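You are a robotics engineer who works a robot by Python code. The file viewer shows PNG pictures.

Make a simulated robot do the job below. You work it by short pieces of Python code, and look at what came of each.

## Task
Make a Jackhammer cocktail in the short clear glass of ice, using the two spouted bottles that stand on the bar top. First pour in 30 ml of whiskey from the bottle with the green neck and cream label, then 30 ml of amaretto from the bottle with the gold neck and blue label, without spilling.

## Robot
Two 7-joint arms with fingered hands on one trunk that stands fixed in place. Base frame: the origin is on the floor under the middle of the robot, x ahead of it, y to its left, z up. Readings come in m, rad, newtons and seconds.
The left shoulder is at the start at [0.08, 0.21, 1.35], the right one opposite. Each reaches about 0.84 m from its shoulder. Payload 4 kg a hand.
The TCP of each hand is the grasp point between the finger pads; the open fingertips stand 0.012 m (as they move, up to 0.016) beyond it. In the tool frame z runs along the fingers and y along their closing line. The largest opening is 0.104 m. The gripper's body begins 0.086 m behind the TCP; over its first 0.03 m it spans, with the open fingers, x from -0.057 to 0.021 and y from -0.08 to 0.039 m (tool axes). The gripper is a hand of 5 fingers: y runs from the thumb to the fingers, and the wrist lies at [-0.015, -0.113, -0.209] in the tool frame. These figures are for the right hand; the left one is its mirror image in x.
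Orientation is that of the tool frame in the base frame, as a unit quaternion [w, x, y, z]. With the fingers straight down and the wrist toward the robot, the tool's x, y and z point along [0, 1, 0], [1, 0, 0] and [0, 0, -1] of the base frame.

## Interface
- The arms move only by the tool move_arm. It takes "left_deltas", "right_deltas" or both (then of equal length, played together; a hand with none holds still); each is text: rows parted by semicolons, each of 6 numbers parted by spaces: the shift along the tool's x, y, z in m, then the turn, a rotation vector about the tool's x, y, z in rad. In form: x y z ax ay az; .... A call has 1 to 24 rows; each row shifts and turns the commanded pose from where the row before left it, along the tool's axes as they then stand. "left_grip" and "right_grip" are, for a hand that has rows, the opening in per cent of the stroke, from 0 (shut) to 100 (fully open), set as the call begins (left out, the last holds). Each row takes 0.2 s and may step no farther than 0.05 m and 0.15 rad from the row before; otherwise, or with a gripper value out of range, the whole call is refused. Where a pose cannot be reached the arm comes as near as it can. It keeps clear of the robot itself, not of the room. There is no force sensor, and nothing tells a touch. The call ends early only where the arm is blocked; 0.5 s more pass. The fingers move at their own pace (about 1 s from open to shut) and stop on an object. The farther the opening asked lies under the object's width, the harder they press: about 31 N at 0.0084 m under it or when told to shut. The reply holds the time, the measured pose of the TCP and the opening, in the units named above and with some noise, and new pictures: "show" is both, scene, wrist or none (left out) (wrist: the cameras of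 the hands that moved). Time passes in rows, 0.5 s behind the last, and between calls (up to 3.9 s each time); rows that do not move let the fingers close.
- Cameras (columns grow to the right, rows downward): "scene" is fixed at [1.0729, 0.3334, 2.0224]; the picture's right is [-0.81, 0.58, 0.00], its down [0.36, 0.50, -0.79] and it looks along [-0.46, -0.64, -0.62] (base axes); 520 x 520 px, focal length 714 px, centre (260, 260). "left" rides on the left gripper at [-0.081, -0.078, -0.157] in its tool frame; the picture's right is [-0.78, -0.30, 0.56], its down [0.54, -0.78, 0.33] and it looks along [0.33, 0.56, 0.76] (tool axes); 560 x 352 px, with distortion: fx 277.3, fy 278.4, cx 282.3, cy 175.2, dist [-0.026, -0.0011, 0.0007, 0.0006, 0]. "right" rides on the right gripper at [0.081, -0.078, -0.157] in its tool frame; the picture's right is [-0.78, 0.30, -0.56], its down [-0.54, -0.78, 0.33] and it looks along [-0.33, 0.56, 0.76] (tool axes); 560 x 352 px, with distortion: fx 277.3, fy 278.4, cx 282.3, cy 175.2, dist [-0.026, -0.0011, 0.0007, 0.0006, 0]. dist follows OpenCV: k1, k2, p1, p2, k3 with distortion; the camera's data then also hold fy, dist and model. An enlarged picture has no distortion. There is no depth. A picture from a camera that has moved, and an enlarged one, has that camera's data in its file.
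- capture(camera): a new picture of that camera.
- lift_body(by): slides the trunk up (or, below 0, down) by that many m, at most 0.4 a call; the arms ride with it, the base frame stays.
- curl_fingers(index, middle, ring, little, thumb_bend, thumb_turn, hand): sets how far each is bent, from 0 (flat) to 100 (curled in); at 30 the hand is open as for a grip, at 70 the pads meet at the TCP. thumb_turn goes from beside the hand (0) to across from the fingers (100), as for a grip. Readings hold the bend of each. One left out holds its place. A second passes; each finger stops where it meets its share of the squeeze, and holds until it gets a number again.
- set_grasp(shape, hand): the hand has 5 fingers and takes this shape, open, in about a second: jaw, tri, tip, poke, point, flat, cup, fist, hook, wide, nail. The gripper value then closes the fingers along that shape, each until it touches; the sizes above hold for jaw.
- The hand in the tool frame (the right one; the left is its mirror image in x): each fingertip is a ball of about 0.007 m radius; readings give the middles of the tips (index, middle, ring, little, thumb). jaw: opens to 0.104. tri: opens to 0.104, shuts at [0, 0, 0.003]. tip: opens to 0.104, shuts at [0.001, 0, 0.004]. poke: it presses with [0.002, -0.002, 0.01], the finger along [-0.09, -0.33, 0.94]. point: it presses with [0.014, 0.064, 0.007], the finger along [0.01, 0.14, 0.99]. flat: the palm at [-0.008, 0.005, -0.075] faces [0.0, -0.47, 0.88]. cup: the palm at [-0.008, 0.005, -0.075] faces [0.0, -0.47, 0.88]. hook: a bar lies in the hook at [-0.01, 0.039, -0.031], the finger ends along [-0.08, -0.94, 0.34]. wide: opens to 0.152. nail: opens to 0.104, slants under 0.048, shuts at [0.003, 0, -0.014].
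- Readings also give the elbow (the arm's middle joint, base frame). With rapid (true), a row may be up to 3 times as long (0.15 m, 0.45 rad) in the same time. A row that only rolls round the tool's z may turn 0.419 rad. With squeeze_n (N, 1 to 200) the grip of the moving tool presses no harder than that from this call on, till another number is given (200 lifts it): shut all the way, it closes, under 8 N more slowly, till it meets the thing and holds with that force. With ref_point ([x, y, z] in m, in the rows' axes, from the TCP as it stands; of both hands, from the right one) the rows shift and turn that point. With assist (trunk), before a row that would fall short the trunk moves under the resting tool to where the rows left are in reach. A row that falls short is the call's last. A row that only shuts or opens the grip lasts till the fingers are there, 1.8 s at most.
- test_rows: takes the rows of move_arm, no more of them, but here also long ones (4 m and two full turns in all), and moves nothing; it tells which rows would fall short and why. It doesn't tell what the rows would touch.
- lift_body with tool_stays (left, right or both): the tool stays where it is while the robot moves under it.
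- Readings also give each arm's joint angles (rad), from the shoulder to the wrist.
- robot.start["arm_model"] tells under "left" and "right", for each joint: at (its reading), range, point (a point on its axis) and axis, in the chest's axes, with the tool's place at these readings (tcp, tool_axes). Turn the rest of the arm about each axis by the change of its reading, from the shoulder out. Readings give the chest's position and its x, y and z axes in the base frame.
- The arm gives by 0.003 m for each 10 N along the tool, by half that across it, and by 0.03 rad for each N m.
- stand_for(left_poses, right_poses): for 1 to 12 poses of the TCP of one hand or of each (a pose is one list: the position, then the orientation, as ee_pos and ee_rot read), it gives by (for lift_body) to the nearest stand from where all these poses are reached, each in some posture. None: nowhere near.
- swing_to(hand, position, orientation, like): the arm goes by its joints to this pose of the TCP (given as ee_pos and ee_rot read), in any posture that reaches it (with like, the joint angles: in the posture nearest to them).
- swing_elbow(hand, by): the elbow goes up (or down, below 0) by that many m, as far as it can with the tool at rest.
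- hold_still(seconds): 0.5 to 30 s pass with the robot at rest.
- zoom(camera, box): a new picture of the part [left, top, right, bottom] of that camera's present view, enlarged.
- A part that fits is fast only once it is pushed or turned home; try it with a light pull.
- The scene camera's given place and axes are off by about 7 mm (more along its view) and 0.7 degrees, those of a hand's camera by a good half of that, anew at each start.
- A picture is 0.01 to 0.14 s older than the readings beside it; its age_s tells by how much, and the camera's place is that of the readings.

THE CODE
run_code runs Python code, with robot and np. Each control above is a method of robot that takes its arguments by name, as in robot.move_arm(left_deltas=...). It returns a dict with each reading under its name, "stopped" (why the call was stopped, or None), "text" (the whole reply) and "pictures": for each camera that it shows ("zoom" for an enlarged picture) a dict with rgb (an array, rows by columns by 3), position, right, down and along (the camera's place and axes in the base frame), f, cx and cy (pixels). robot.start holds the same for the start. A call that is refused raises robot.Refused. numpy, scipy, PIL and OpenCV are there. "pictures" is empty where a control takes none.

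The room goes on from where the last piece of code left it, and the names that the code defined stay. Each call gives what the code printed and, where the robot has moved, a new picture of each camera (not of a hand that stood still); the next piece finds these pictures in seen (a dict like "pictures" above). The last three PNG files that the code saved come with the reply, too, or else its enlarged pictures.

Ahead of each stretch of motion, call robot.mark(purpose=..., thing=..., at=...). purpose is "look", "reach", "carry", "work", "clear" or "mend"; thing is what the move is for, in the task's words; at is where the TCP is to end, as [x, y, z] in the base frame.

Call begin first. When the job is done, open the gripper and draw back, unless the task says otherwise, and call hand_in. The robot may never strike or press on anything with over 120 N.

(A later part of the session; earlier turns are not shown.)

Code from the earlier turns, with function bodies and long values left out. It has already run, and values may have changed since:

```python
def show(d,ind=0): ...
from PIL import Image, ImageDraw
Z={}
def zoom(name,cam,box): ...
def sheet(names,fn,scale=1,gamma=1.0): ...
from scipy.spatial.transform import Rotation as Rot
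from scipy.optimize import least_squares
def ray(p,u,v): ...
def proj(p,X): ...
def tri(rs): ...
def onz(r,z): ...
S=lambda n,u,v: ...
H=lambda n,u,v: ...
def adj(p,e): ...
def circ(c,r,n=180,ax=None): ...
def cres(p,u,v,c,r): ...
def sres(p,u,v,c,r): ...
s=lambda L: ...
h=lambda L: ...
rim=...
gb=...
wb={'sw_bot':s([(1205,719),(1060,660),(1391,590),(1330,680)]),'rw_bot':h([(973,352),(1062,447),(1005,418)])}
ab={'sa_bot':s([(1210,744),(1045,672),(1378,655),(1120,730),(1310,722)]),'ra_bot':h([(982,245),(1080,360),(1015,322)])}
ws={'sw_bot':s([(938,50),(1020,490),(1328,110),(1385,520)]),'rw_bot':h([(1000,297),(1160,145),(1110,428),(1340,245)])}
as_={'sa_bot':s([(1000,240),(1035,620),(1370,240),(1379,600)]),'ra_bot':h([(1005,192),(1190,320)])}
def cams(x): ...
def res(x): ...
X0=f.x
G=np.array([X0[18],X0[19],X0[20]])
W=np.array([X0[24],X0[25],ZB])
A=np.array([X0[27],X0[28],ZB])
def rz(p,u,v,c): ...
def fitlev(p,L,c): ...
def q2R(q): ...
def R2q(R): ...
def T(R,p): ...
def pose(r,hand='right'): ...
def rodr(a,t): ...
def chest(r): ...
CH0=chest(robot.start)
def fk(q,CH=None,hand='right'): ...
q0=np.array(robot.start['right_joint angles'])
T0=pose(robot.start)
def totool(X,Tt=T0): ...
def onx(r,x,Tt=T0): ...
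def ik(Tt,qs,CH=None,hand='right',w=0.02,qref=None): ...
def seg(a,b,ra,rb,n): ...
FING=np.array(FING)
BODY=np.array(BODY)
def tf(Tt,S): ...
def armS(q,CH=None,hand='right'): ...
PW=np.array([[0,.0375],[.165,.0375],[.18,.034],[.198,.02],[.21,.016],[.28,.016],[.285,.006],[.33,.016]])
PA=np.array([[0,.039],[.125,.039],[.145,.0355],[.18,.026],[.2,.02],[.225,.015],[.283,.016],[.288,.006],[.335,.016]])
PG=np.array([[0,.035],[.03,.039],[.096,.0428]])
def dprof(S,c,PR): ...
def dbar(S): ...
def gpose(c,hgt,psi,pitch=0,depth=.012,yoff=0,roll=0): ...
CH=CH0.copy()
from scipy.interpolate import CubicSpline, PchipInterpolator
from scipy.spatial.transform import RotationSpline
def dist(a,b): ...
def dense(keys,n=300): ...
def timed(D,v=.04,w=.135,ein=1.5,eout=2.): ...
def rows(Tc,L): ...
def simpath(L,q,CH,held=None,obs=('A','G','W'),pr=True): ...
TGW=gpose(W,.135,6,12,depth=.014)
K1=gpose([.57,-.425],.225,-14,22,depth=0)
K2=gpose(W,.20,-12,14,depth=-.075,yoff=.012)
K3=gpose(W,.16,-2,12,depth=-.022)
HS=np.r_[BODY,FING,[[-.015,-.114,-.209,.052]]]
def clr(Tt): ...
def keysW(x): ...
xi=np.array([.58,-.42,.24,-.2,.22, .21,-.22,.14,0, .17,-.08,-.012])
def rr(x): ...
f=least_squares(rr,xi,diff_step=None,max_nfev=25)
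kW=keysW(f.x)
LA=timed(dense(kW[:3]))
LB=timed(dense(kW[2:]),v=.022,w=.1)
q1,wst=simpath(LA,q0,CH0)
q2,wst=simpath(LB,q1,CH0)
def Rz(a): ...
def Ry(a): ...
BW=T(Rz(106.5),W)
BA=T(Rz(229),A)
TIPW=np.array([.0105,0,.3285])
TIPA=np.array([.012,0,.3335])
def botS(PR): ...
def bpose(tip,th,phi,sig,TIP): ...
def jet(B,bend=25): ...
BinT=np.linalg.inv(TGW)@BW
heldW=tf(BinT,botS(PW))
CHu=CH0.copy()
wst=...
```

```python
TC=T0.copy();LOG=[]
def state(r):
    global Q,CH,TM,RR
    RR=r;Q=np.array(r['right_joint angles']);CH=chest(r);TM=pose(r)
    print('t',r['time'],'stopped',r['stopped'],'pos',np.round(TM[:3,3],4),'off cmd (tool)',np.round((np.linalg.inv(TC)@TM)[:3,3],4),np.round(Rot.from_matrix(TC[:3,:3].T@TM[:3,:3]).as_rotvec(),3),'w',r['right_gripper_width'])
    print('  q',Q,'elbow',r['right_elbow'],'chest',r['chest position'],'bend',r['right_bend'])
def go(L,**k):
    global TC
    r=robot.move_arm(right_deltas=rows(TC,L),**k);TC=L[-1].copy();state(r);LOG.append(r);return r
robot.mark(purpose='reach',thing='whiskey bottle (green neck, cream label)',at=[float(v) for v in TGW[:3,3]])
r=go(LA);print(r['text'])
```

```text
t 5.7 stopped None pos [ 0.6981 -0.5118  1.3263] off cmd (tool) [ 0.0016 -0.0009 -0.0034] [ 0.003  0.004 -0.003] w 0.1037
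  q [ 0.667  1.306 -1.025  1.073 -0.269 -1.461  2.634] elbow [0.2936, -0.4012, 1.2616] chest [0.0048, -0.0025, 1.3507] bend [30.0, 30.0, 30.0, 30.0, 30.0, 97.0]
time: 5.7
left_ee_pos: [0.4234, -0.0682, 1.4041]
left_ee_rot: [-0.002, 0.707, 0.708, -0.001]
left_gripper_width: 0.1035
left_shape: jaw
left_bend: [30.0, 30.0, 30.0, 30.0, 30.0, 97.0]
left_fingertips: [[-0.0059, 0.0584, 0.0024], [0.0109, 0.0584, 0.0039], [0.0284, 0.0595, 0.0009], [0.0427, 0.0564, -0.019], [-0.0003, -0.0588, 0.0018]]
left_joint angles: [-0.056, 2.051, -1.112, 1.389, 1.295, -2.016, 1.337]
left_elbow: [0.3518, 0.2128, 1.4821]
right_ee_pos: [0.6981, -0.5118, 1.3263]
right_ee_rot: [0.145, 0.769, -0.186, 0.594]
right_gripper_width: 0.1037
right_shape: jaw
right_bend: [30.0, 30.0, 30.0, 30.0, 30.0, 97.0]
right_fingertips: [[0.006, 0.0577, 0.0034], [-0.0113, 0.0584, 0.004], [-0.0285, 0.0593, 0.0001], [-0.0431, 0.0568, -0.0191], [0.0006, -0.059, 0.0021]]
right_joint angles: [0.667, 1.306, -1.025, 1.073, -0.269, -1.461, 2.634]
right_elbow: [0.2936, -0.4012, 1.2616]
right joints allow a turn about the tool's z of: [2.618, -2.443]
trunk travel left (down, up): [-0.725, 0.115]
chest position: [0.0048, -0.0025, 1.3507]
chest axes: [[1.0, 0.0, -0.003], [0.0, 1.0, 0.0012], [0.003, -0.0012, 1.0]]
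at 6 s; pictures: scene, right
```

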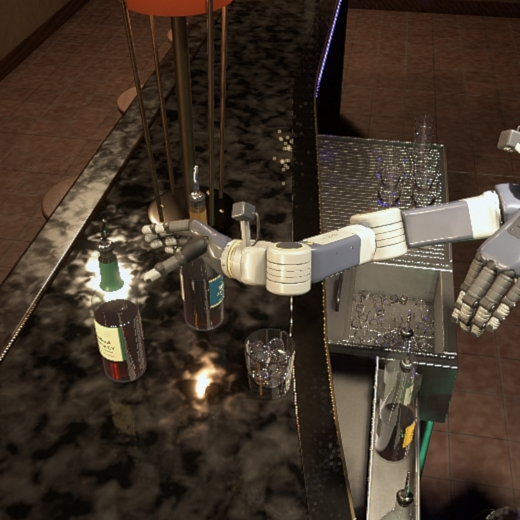

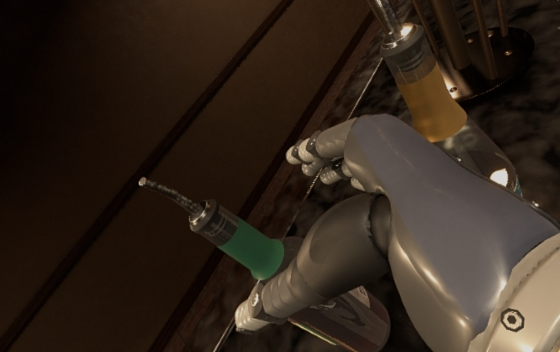

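```python
def overlay(p,items,gamma=.6,scale=1.4):
    a=(255*(p['rgb']/255.)**gamma).astype(np.uint8);im=Image.fromarray(a).resize((int(a.shape[1]*scale),int(a.shape[0]*scale)),Image.LANCZOS);d=ImageDraw.Draw(im)
    for X,col in items:
        for u,v in proj(p,X)*scale: d.ellipse([u-.8,v-.8,u+.8,v+.8],fill=col)
    return np.array(im)
def bmodel(B,PR,TIP,zs=None,col='cyan'):
    zs=zs or [0.003,.125,.165,.198,.25,.277]
    it=[(circ(B[:3,3]+B[:3,2]*z,np.interp(z,PR[:,0],PR[:,1]),60,B[:3,2]),col) for z in zs]
    it.append((np.array([B[:3,:3]@TIP+B[:3,3]]),'red'));return it
zoom('r2w','right',[125,150,305,290]);zoom('r2a','right',[340,0,500,150]);zoom('r2wb','right',[250,230,420,352]);zoom('s2','scene',[70,150,330,410])
o=[overlay(adj(Z[n],X0[6:12]*0),bmodel(BW,PW,TIPW)+bmodel(BA,PA,TIPA)) for n in('r2w','r2a','r2wb')]
sheet(o[:2],'a.png');
S=np.r_[tf(TM,BODY),tf(TM,FING),armS(Q,CH)]
cs=adj(Z['s2'],X0[:6]);it=[(circ(x[:3],x[3],30,cs['along']),'lime') for x in S]
sheet([overlay(cs,it+bmodel(BW,PW,TIPW)+bmodel(BA,PA,TIPA),scale=2),o[2]],'b.png')
```

```text
r2w (350, 560, 3) {'position': array([ 0.6167, -0.3834,  1.4444]), 'right': array([-0.7886,  0.0727, -0.6105]), 'down': array([ 0.522 ,  0.6038, -0.6023]), 'along': array([ 0.3249, -0.7938, -0.5141]), 'f': np.float64(687.7), 'cx': np.float64(449.6), 'cy': np.float64(62.8), 'age_s': np.float64(0.04)}
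r2a (350, 560, 3) {'position': array([ 0.6167, -0.3834,  1.4444]), 'right': array([-0.7886,  0.0727, -0.6105]), 'down': array([ 0.522 ,  0.6038, -0.6023]), 'along': array([ 0.3249, -0.7938, -0.5141]), 'f': np.float64(626.8), 'cx': np.float64(-38.5), 'cy': np.float64(406.7), 'age_s': np.float64(0.04)}
r2wb (350, 560, 3) {'position': array([ 0.6167, -0.3834,  1.4444]), 'right': array([-0.7886,  0.0727, -0.6105]), 'down': array([ 0.522 ,  0.6038, -0.6023]), 'along': array([ 0.3249, -0.7938, -0.5141]), 'f': np.float64(780.8), 'cx': np.float64(129.1), 'cy': np.float64(-153.9), 'age_s': np.float64(0.04)}
s2 (520, 520, 3) {'position': array([1.0729, 0.3334, 2.0224]), 'right': array([-0.8138,  0.5812,  0.    ]), 'down': array([ 0.3575,  0.5005, -0.7885]), 'along': array([-0.4583, -0.6416, -0.6151]), 'f': np.float64(1428.7), 'cx': np.float64(380.0), 'cy': np.float64(220.0), 'age_s': np.float64(0.108)}
at 6 s; pictures: a.png, b.png
```

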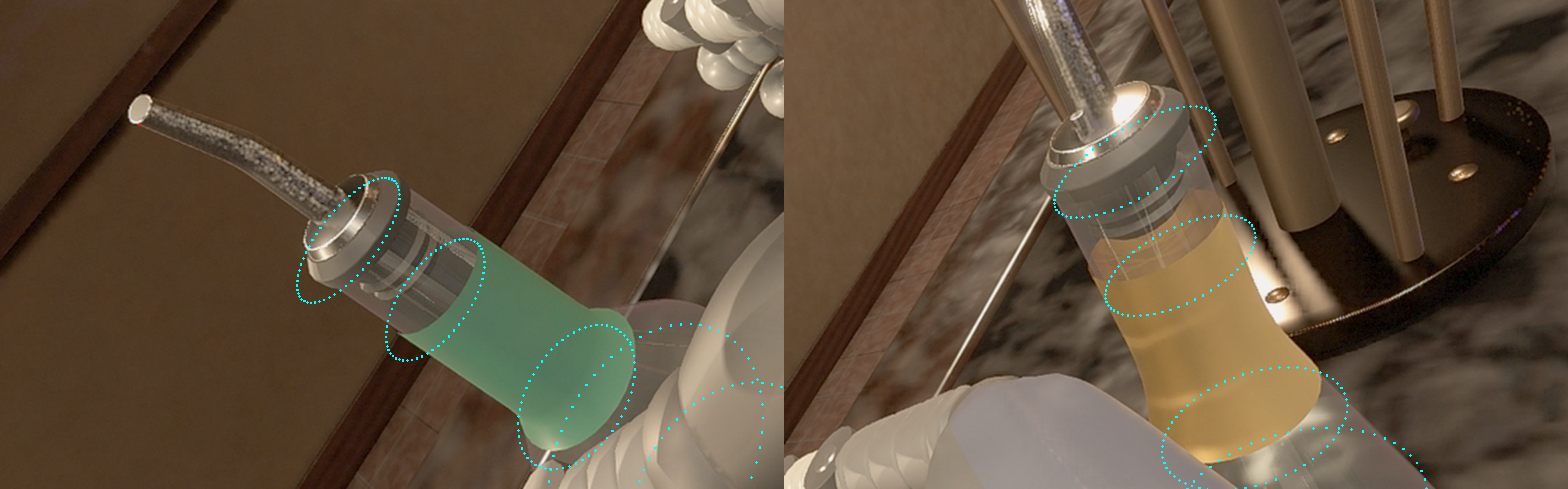

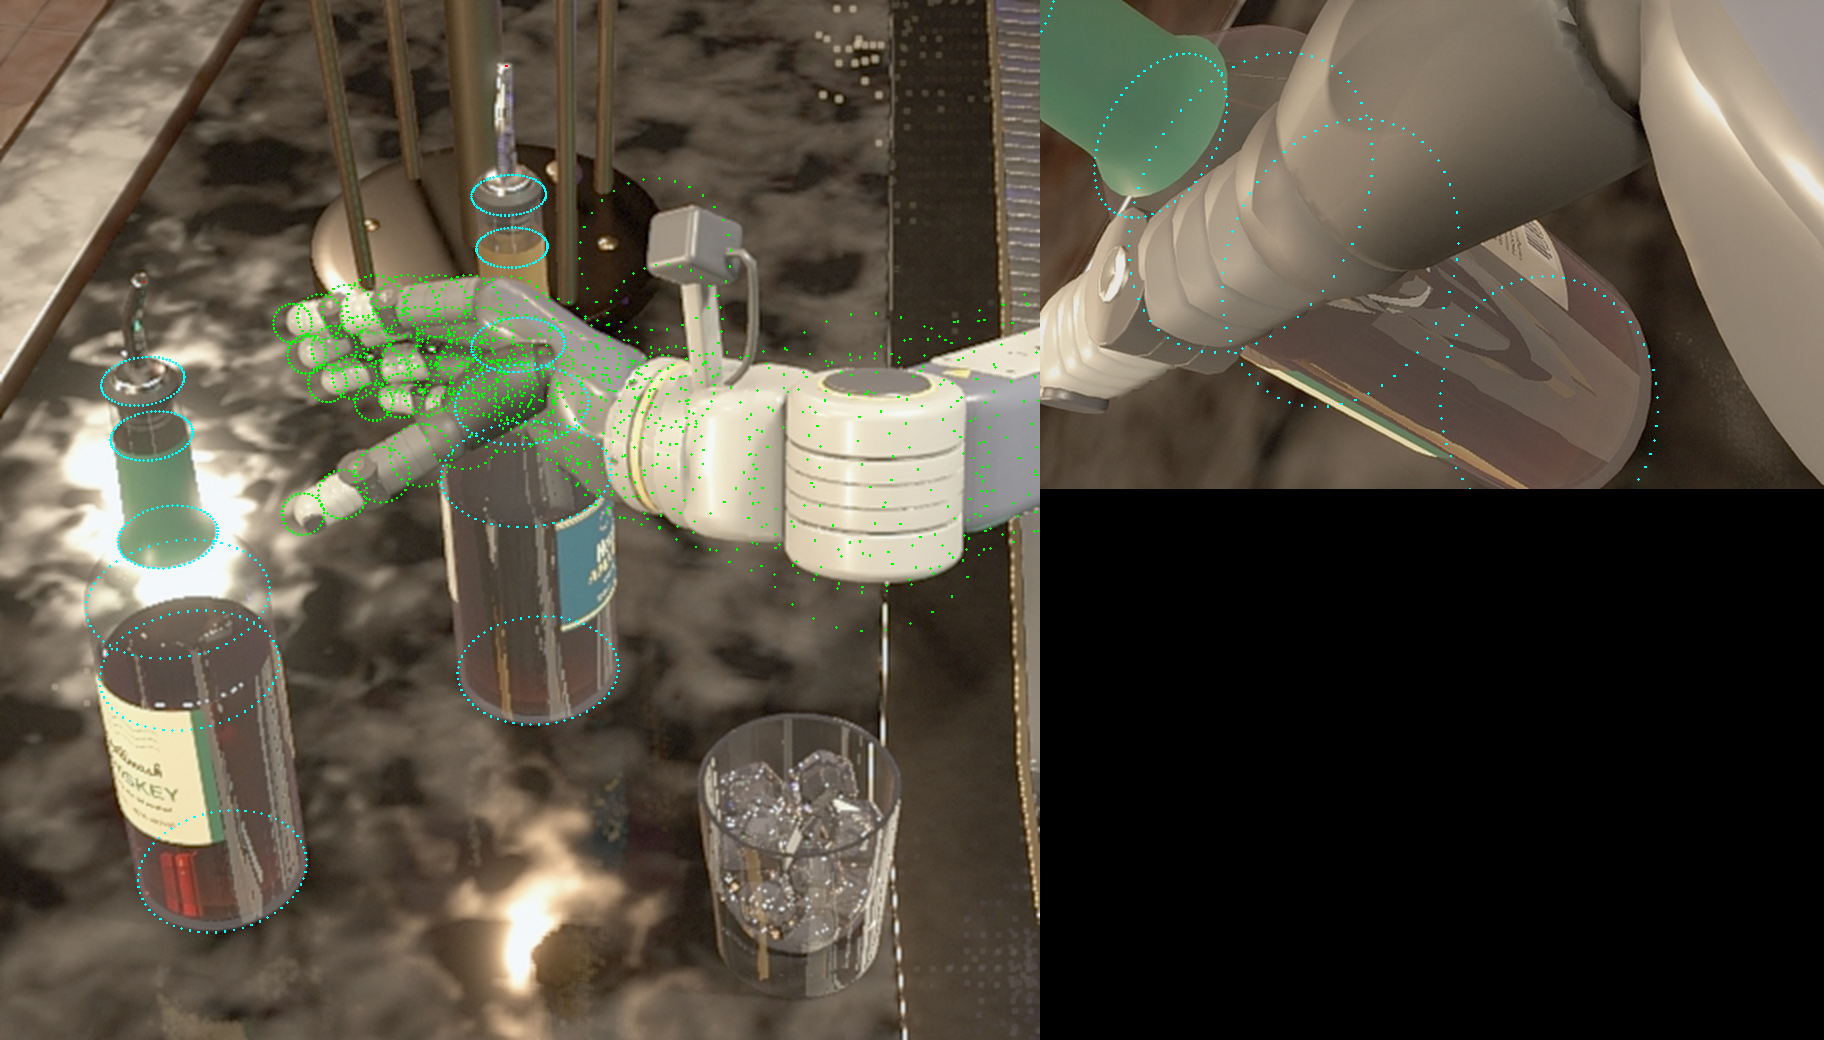

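```python
def adjc(p,e):
    Rc=np.c_[p['right'],p['down'],p['along']];return adj(p,np.r_[Rc@e[:3],Rc@e[3:]])
def cams(x):
    E={'s':x[0:6],'r':x[6:12],'l':x[12:18]}
    return {n:adjc(Z[n],E[n[0]]) for n in('sg','rg','lg','sw_bot','rw_bot','sa_bot','ra_bot','sw_top','rw_top','sa_top','ra_top','r2w','r2a','r2wb')}
ws['r2wb']=[((1420-1040)/1.4,452/1.4),((1600-1040)/1.4,268/1.4),((1250-1040)/1.4,362/1.4)]
wb['r2wb']=[((1652-1040)/1.4,385/1.4),((1620-1040)/1.4,470/1.4)]
wn={'r2w':h([(345,297),(480,388),(430,202),(560,292)]),'sw_top':s([(312,430),(330,560),(474,400),(497,530)]),'rw_top':h([(335,178),(260,238),(380,247),(300,315)])}
an={'r2a':h([(1062,212),(1110,310),(1195,150),(1235,232)]),'sa_top':s([(297,440),(439,440)]),'ra_top':h([(240,212),(290,305)])}
pts=[(('sw_top',s([(373,87)])[0]),('rw_top',h([(566,3)])[0]),('r2w',h([(140,109)])[0])),(('sa_top',s([(356,97)])[0]),('ra_top',h([(561,146)])[0])),(('sw_top',s([(338,245)])[0]),('rw_top',h([(469,144)])[0])),(('ra_top',h([(350,178)])[0]),('r2a',h([(1077,116)])[0]))]
def res(x):
    C=cams(x);gx,gy,gz,gr,zb,gbr,wx,wy,wr,ax,ay,ar,wnr,anr=x[18:32];r=[]
    for D,c,rr in((rim,[gx,gy,gz],gr),(gb,[gx,gy,zb],gbr),(wb,[wx,wy,zb+.003],wr-.0005),(ab,[ax,ay,zb+.003],ar-.0005)):
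        for n,L in D.items(): r+=[cres(C[n],u,v,np.array(c),rr)/.0008 for u,v in L]
    for D,c,rr in((ws,[wx,wy,0],wr),(as_,[ax,ay,0],ar),(wn,[wx,wy,0],wnr),(an,[ax,ay,0],anr)):
        for n,L in D.items(): r+=[sres(C[n],u,v,np.array(c),rr)/.0006 for u,v in L]
    for p in pts: r+=list(tri([ray(C[a[0]],*a[1]) for a in p])[1]/.0005)
    r+=list(x[0:3]/[.004,.004,.008])+list(x[3:6]/.008)+list(x[6:9]/.003)+list(x[9:12]/.005)+list(x[12:15]/.003)+list(x[15:18]/.005)
    return np.array(r)
f=least_squares(res,np.r_[np.zeros(18),X0[18:],.014,.014],loss='soft_l1');X1=f.x;print(X1[:18].reshape(3,6),X1[18:],f.cost);print(np.round(res(f.x),1))
print('sd',np.sqrt(np.diag(np.linalg.inv(f.jac.T@f.jac)))[18:])
C=cams(X1)
for p in pts: print(tri([ray(C[a[0]],*a[1]) for a in p]))
```

```text
[[-0.0017  0.0012  0.0019  0.0025 -0.005  -0.0031]
 [-0.0005  0.0006 -0.001  -0.0026  0.0003  0.0094]
 [-0.0016 -0.0044  0.0002  0.0009  0.0011 -0.0035]] [ 0.5658 -0.3602  1.1715  0.0427  1.0761  0.0344  0.7544 -0.5419  0.0379  0.5683 -0.5729  0.0389  0.0148  0.0139] 32.45849475321786
[-0.  -0.2  0.2 -0.6 -0.3  0.5  0.1 -0.1  0.3 -0.2  0.4 -0.3  1.4 -0.3 -0.4 -0.6  0.4  0.  -0.5 -2.4  3.3  0.6  0.   0.2 -0.   0.9  0.1  0.2 -2.4 -0.4  2.1
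 -1.  -0.3  0.2  0.1  0.6  0.2 -0.4  0.9 -0.3 -0.5 -0.3  0.6  1.1 -0.4  1.1  0.4 -0.9 -1.9 -1.2 -0.2 -0.5 -0.7 -0.3  0.8  1.7 -3.4  0.2  1.7  0.6  0.4 -0.1
  0.9 -1.3 -2.1  0.9 -1.4  0.7 -0.7  1.3  0.1  1.6 -0.2  0.6 -2.2  0.2 -1.3  0.3 -0.6  0.4 -1.3  0.6 -0.   0.5  0.3 -0.2  0.8  0.9  0.5  0.4  0.4  0.2  0.2
  0.6  0.6 -0.4  0.3  0.2  0.3 -0.6 -0.4 -0.2  0.2 -0.3 -0.5  0.1  1.9 -0.5 -1.5  0.1  0.2  0.2 -0.7]
sd [0.0012 0.0015 0.0028 0.0003 0.0032 0.0006 0.0018 0.0016 0.0003 0.0012 0.0017 0.0004 0.0002 0.0003]
(array([ 0.7519, -0.5326,  1.4052]), array([0.0004, 0.0004, 0.0003]))
(array([ 0.5609, -0.5816,  1.4103]), array([0.0002, 0.0002]))
(array([ 0.7567, -0.5495,  1.3624]), array([0.0001, 0.0001]))
(array([ 0.5729, -0.5674,  1.3673]), array([0.0003, 0.0003]))
at 6 s; pictures: none, as the robot has not moved
```

```python
G=X1[18:21].copy();ZB=X1[22];W=np.array([X1[24],X1[25],ZB]);A=np.array([X1[27],X1[28],ZB]);ES,ER,EL=X1[:6],X1[6:12],X1[12:18]
BW=T(Rz(105),W);BA=T(Rz(229.6),A);TIPW=np.array([.0096,0,.329]);TIPA=np.array([.0114,0,.334])
TGW=gpose(W,.134,6,12,depth=.015,yoff=.002)
K3=gpose(W,.15,-4,12,depth=-.004,yoff=.002)
LB=timed(dense([TC,K3,TGW]),v=.02,w=.09)
q2,wst=simpath(LB,Q,CH);print(wst)
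assert min(v for k,v in wst.items() if k!='hW')>.014
r=go(LB)
```

```text
0 [ 0.703 -0.516  1.318] err 0.000 0.00 hA 35 hW 55 [ 0.67  1.3  -1.03  1.05 -0.27 -1.42  2.64] [ 0.3  -0.4   1.26]
1 [ 0.709 -0.521  1.303] err 0.000 0.00 hA 33 hW 43 [ 0.7   1.26 -1.04  1.05 -0.27 -1.34  2.65] [ 0.29 -0.41  1.25]
2 [ 0.716 -0.526  1.287] err 0.000 0.00 hA 30 hW 32 [ 0.73  1.23 -1.05  1.04 -0.27 -1.24  2.67] [ 0.28 -0.41  1.24]
3 [ 0.724 -0.531  1.271] err 0.000 0.00 hA 27 hW 23 [ 0.76  1.2  -1.07  1.03 -0.27 -1.13  2.68] [ 0.27 -0.41  1.23]
4 [ 0.733 -0.535  1.255] err 0.000 0.00 hA 27 aG 56 hW 16 [ 0.78  1.18 -1.08  1.   -0.27 -1.01  2.7 ] [ 0.26 -0.42  1.23]
5 [ 0.742 -0.539  1.239] err 0.000 0.00 hA 28 hG 51 aG 39 hW 13 [ 0.81  1.16 -1.1   0.97 -0.28 -0.87  2.71] [ 0.26 -0.42  1.22]
6 [ 0.751 -0.54   1.226] err 0.000 0.00 hA 29 hG 41 aG 24 hW 9 [ 0.82  1.15 -1.11  0.92 -0.27 -0.73  2.71] [ 0.25 -0.42  1.22]
7 [ 0.76  -0.539  1.215] err 0.000 0.00 hA 30 hG 39 aG 18 hW 7 [ 0.83  1.15 -1.12  0.86 -0.24 -0.59  2.69] [ 0.25 -0.42  1.22]
8 [ 0.767 -0.539  1.209] err 0.000 0.00 hA 29 aA 51 hG 42 aG 18 hW 5 [ 0.84  1.16 -1.14  0.82 -0.21 -0.49  2.67] [ 0.25 -0.42  1.22]
9 [ 0.769 -0.538  1.207] err 0.000 0.00 hA 26 aA 46 hG 43 aG 19 hW 4 [ 0.84  1.17 -1.14  0.8  -0.19 -0.45  2.66] [ 0.25 -0.43  1.23]
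{'hA': np.float64(0.027), 'aA': np.float64(0.046), 'hG': np.float64(0.04), 'aG': np.float64(0.018), 'hW': np.float64(0.005), 'aW': np.float64(0.142), 'bar': np.float64(0.083)}
t 8.8 stopped None pos [ 0.7696 -0.5356  1.2097] off cmd (tool) [ 0.0029 -0.0027  0.0005] [ 0.     0.006 -0.004] w 0.1011
  q [ 0.833  1.134 -1.065  0.827 -0.215 -0.459  2.602] elbow [0.2455, -0.4203, 1.2165] chest [0.0049, -0.0027, 1.3504] bend [32.0, 30.0, 30.0, 30.0, 30.0, 97.0]
at 9 s; pictures: scene, right
```

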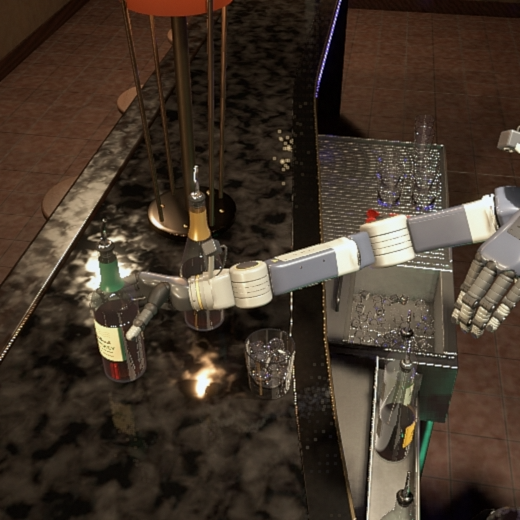

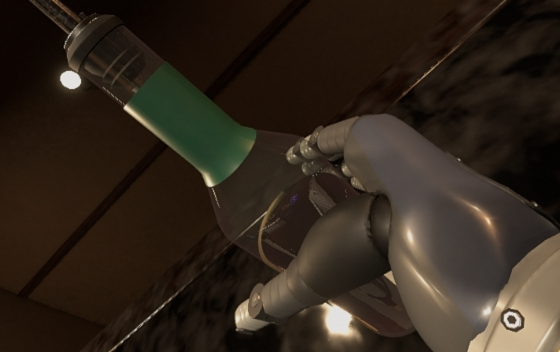

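```python
print(r['right_fingertips'])
zoom('r3','right',[170,100,430,340]);zoom('s3','scene',[70,205,250,385]);zoom('r3n','right',[20,0,280,200])
rc=robot.capture(camera='right');print(rc['text'])
sheet([overlay(adjc(Z['r3'],ER),bmodel(BW,PW,TIPW)),overlay(adjc(Z['r3n'],ER),bmodel(BW,PW,TIPW))],'a.png')
sheet([overlay(adjc(Z['s3'],ES),bmodel(BW,PW,TIPW),scale=2)],'b.png')
```

```text
[[0.006, 0.0577, 0.0034], [-0.0113, 0.0584, 0.004], [-0.0285, 0.0593, 0.0001], [-0.0431, 0.0568, -0.0191], [0.0006, -0.059, 0.0021]]
r3 (350, 560, 3) {'position': array([ 0.6236, -0.4736,  1.32  ]), 'right': array([-0.666 , -0.3704, -0.6475]), 'down': array([ 0.136 ,  0.7932, -0.5936]), 'along': array([ 0.7335, -0.4833, -0.478 ]), 'f': np.float64(400.4), 'cx': np.float64(253.8), 'cy': np.float64(109.2), 'age_s': np.float64(0.046)}
s3 (520, 520, 3) {'position': array([1.0729, 0.3334, 2.0224]), 'right': array([-0.8138,  0.5812,  0.    ]), 'down': array([ 0.3575,  0.5005, -0.7885]), 'along': array([-0.4583, -0.6416, -0.6151]), 'f': np.float64(2063.7), 'cx': np.float64(548.9), 'cy': np.float64(158.9), 'age_s': np.float64(0.081)}
r3n (350, 560, 3) {'position': array([ 0.6236, -0.4736,  1.32  ]), 'right': array([-0.666 , -0.3704, -0.6475]), 'down': array([ 0.136 ,  0.7932, -0.5936]), 'along': array([ 0.7335, -0.4833, -0.478 ]), 'f': np.float64(467.9), 'cx': np.float64(502.1), 'cy': np.float64(307.3), 'age_s': np.float64(0.046)}
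taken
at 9 s; pictures: a.png, b.png
```

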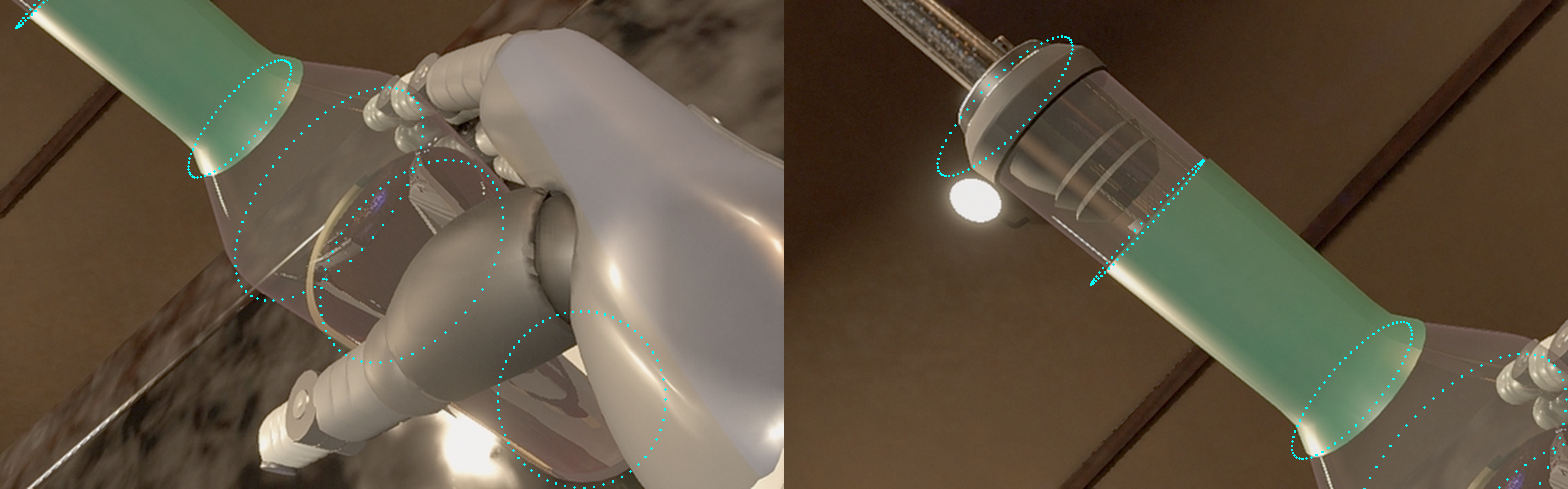

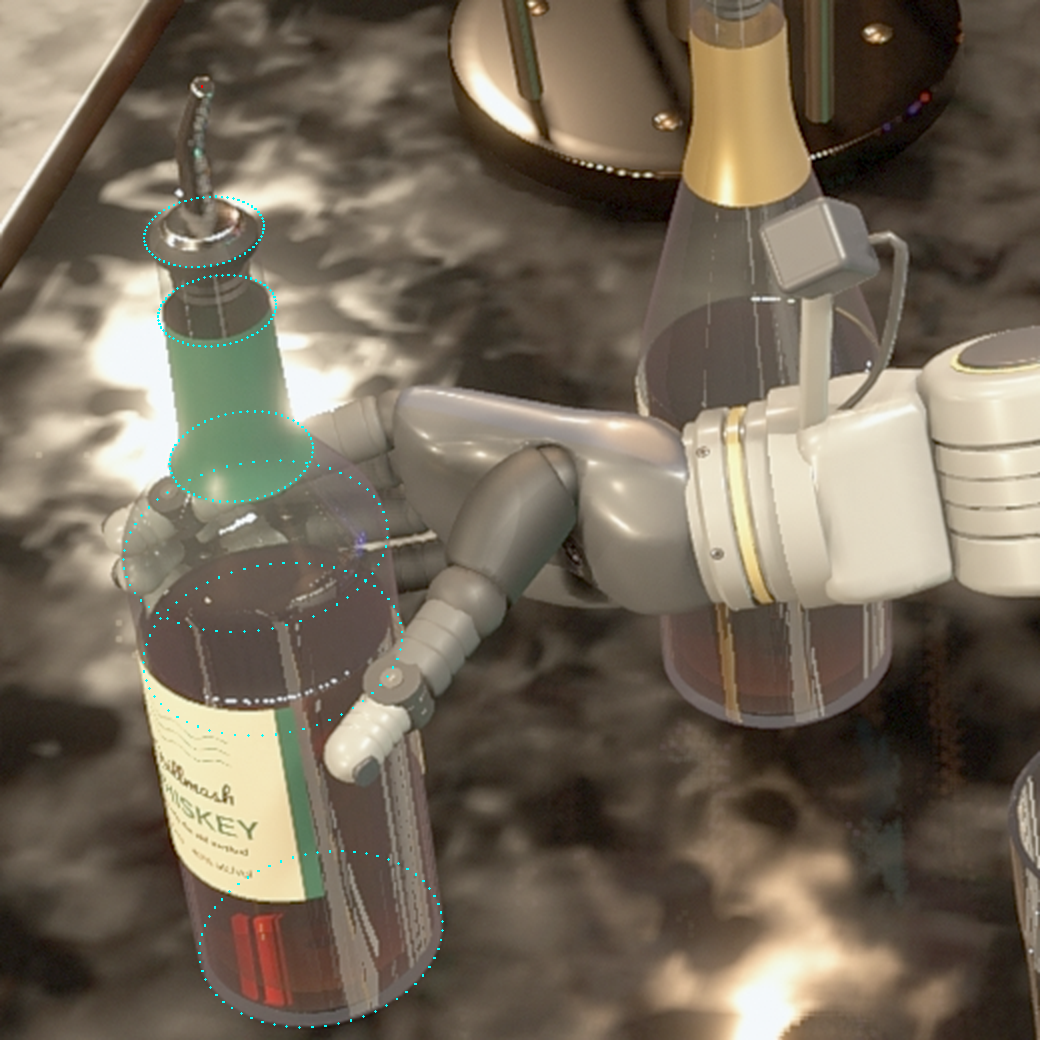

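```python
r=robot.hold_still(seconds=0.5);state(r);print(r['right_fingertips'])
print('bottle axis in tool',totool(W+[0,0,.134],TM))
zoom('r3','right',[170,100,430,340]);zoom('r3n','right',[20,0,280,200]);zoom('w0s','scene',[78,288,166,376]);zoom('w0r','right',[245,150,395,244])
sheet([overlay(adjc(Z['r3'],ER),bmodel(BW,PW,TIPW)),overlay(adjc(Z['r3n'],ER),bmodel(BW,PW,TIPW))],'a.png')
sheet(['w0s','w0r'],'b.png',1.6,.6)
```

```text
t 9.3 stopped None pos [ 0.7694 -0.5358  1.2102] off cmd (tool) [ 0.0034 -0.0025  0.0002] [-0.001  0.006 -0.002] w 0.1011
  q [ 0.833  1.134 -1.065  0.827 -0.213 -0.461  2.601] elbow [0.2455, -0.4203, 1.2165] chest [0.0048, -0.0028, 1.3504] bend [32.0, 30.0, 30.0, 30.0, 30.0, 97.0]
[[0.006, 0.0577, 0.0034], [-0.0113, 0.0584, 0.004], [-0.0285, 0.0593, 0.0001], [-0.0431, 0.0568, -0.0191], [0.0006, -0.059, 0.0021]]
bottle axis in tool [-0.0033  0.0045 -0.0152]
r3 (350, 560, 3) {'position': array([ 0.6231, -0.4728,  1.3201]), 'right': array([-0.6659, -0.3693, -0.6481]), 'down': array([ 0.1355,  0.7945, -0.5919]), 'along': array([ 0.7336, -0.4821, -0.479 ]), 'f': np.float64(400.4), 'cx': np.float64(253.8), 'cy': np.float64(109.2), 'age_s': np.float64(0.025)}
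r3n (350, 560, 3) {'position': array([ 0.6231, -0.4728,  1.3201]), 'right': array([-0.6659, -0.3693, -0.6481]), 'down': array([ 0.1355,  0.7945, -0.5919]), 'along': array([ 0.7336, -0.4821, -0.479 ]), 'f': np.float64(467.9), 'cx': np.float64(502.1), 'cy': np.float64(307.3), 'age_s': np.float64(0.025)}
w0s (520, 520, 3) {'position': array([1.0729, 0.3334, 2.0224]), 'right': array([-0.8138,  0.5812,  0.    ]), 'down': array([ 0.3575,  0.5005, -0.7885]), 'along': array([-0.4583, -0.6416, -0.6151]), 'f': np.float64(4221.1), 'cx': np.float64(1075.5), 'cy': np.float64(-165.5), 'age_s': np.float64(0.06)}
w0r (350, 560, 3) {'position': array([ 0.6231, -0.4728,  1.3201]), 'right': array([-0.6659, -0.3693, -0.6481]), 'down': array([ 0.1355,  0.7945, -0.5919]), 'along': array([ 0.7336, -0.4821, -0.479 ]), 'f': np.float64(1031.1), 'cx': np.float64(138.9), 'cy': np.float64(93.8), 'age_s': np.float64(0.025)}
at 9 s; pictures: scene, a.png, b.png
```

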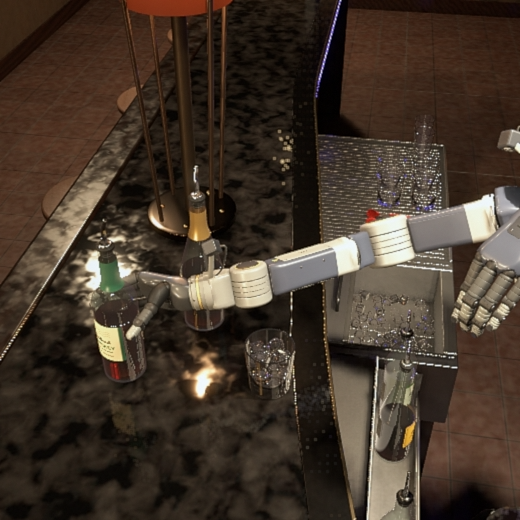

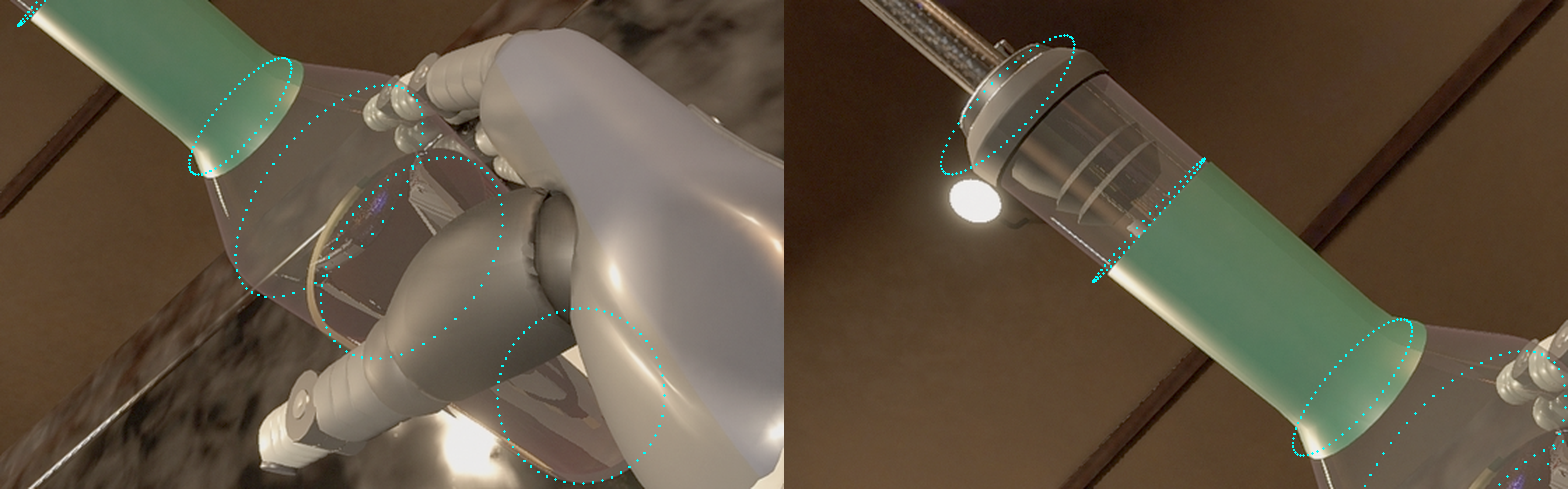

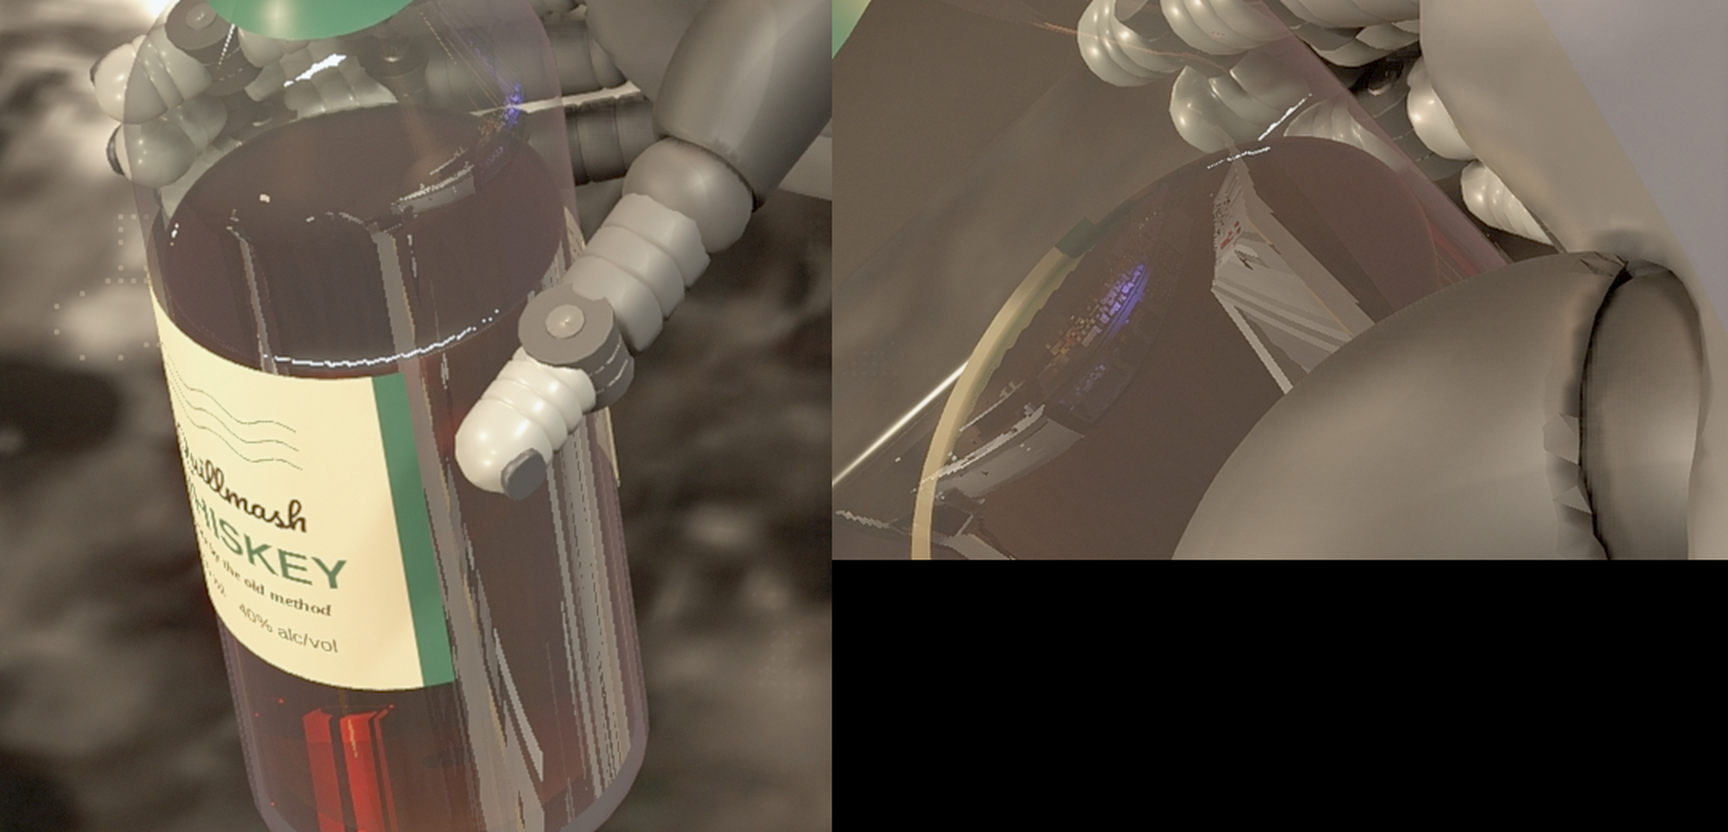

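```python
r=go([TC@T(np.eye(3),[-.001,.004,0])])
r=go([TC]*4,right_grip=0);print(r['right_fingertips'])
zoom('r3','right',[170,100,430,340]);zoom('r3n','right',[20,0,280,200]);zoom('s3','scene',[70,205,250,385])
sheet([overlay(adjc(Z['r3'],ER),bmodel(BW,PW,TIPW)),overlay(adjc(Z['r3n'],ER),bmodel(BW,PW,TIPW))],'a.png')
sheet([overlay(adjc(Z['s3'],ES),bmodel(BW,PW,TIPW),scale=2)],'b.png')
```

```text
t 9.8 stopped None pos [ 0.7679 -0.5411  1.2082] off cmd (tool) [ 0.002  -0.0014 -0.0014] [-0.001  0.006 -0.002] w 0.1011
  q [ 0.833  1.136 -1.061  0.813 -0.215 -0.447  2.601] elbow [0.2455, -0.4203, 1.2165] chest [0.0048, -0.0028, 1.3504] bend [32.0, 30.0, 30.0, 30.0, 30.0, 97.0]
t 12.4 stopped None pos [ 0.7682 -0.5411  1.208 ] off cmd (tool) [ 0.0018 -0.0013 -0.0011] [ 0.002  0.005 -0.009] w 0.0562
  q [ 0.834  1.138 -1.065  0.813 -0.215 -0.443  2.597] elbow [0.2455, -0.4203, 1.2165] chest [0.0045, -0.0006, 1.3503] bend [45.0, 44.0, 42.0, 46.0, 53.0, 99.0]
[[0.0056, 0.0387, 0.0047], [-0.0101, 0.0417, 0.0034], [-0.0282, 0.0443, 0.0], [-0.0434, 0.0403, -0.0123], [0.001, -0.0369, 0.0028]]
r3 (350, 560, 3) {'position': array([ 0.6225, -0.4774,  1.3184]), 'right': array([-0.6669, -0.3758, -0.6434]), 'down': array([ 0.1311,  0.7908, -0.5978]), 'along': array([ 0.7335, -0.483 , -0.4782]), 'f': np.float64(400.4), 'cx': np.float64(253.8), 'cy': np.float64(109.2), 'age_s': np.float64(0.044)}
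r3n (350, 560, 3) {'position': array([ 0.6225, -0.4774,  1.3184]), 'right': array([-0.6669, -0.3758, -0.6434]), 'down': array([ 0.1311,  0.7908, -0.5978]), 'along': array([ 0.7335, -0.483 , -0.4782]), 'f': np.float64(467.9), 'cx': np.float64(502.1), 'cy': np.float64(307.3), 'age_s': np.float64(0.044)}
s3 (520, 520, 3) {'position': array([1.0729, 0.3334, 2.0224]), 'right': array([-0.8138,  0.5812,  0.    ]), 'down': array([ 0.3575,  0.5005, -0.7885]), 'along': array([-0.4583, -0.6416, -0.6151]), 'f': np.float64(2063.7), 'cx': np.float64(548.9), 'cy': np.float64(158.9), 'age_s': np.float64(0.046)}
at 12 s; pictures: scene, right, a.png, b.png
```

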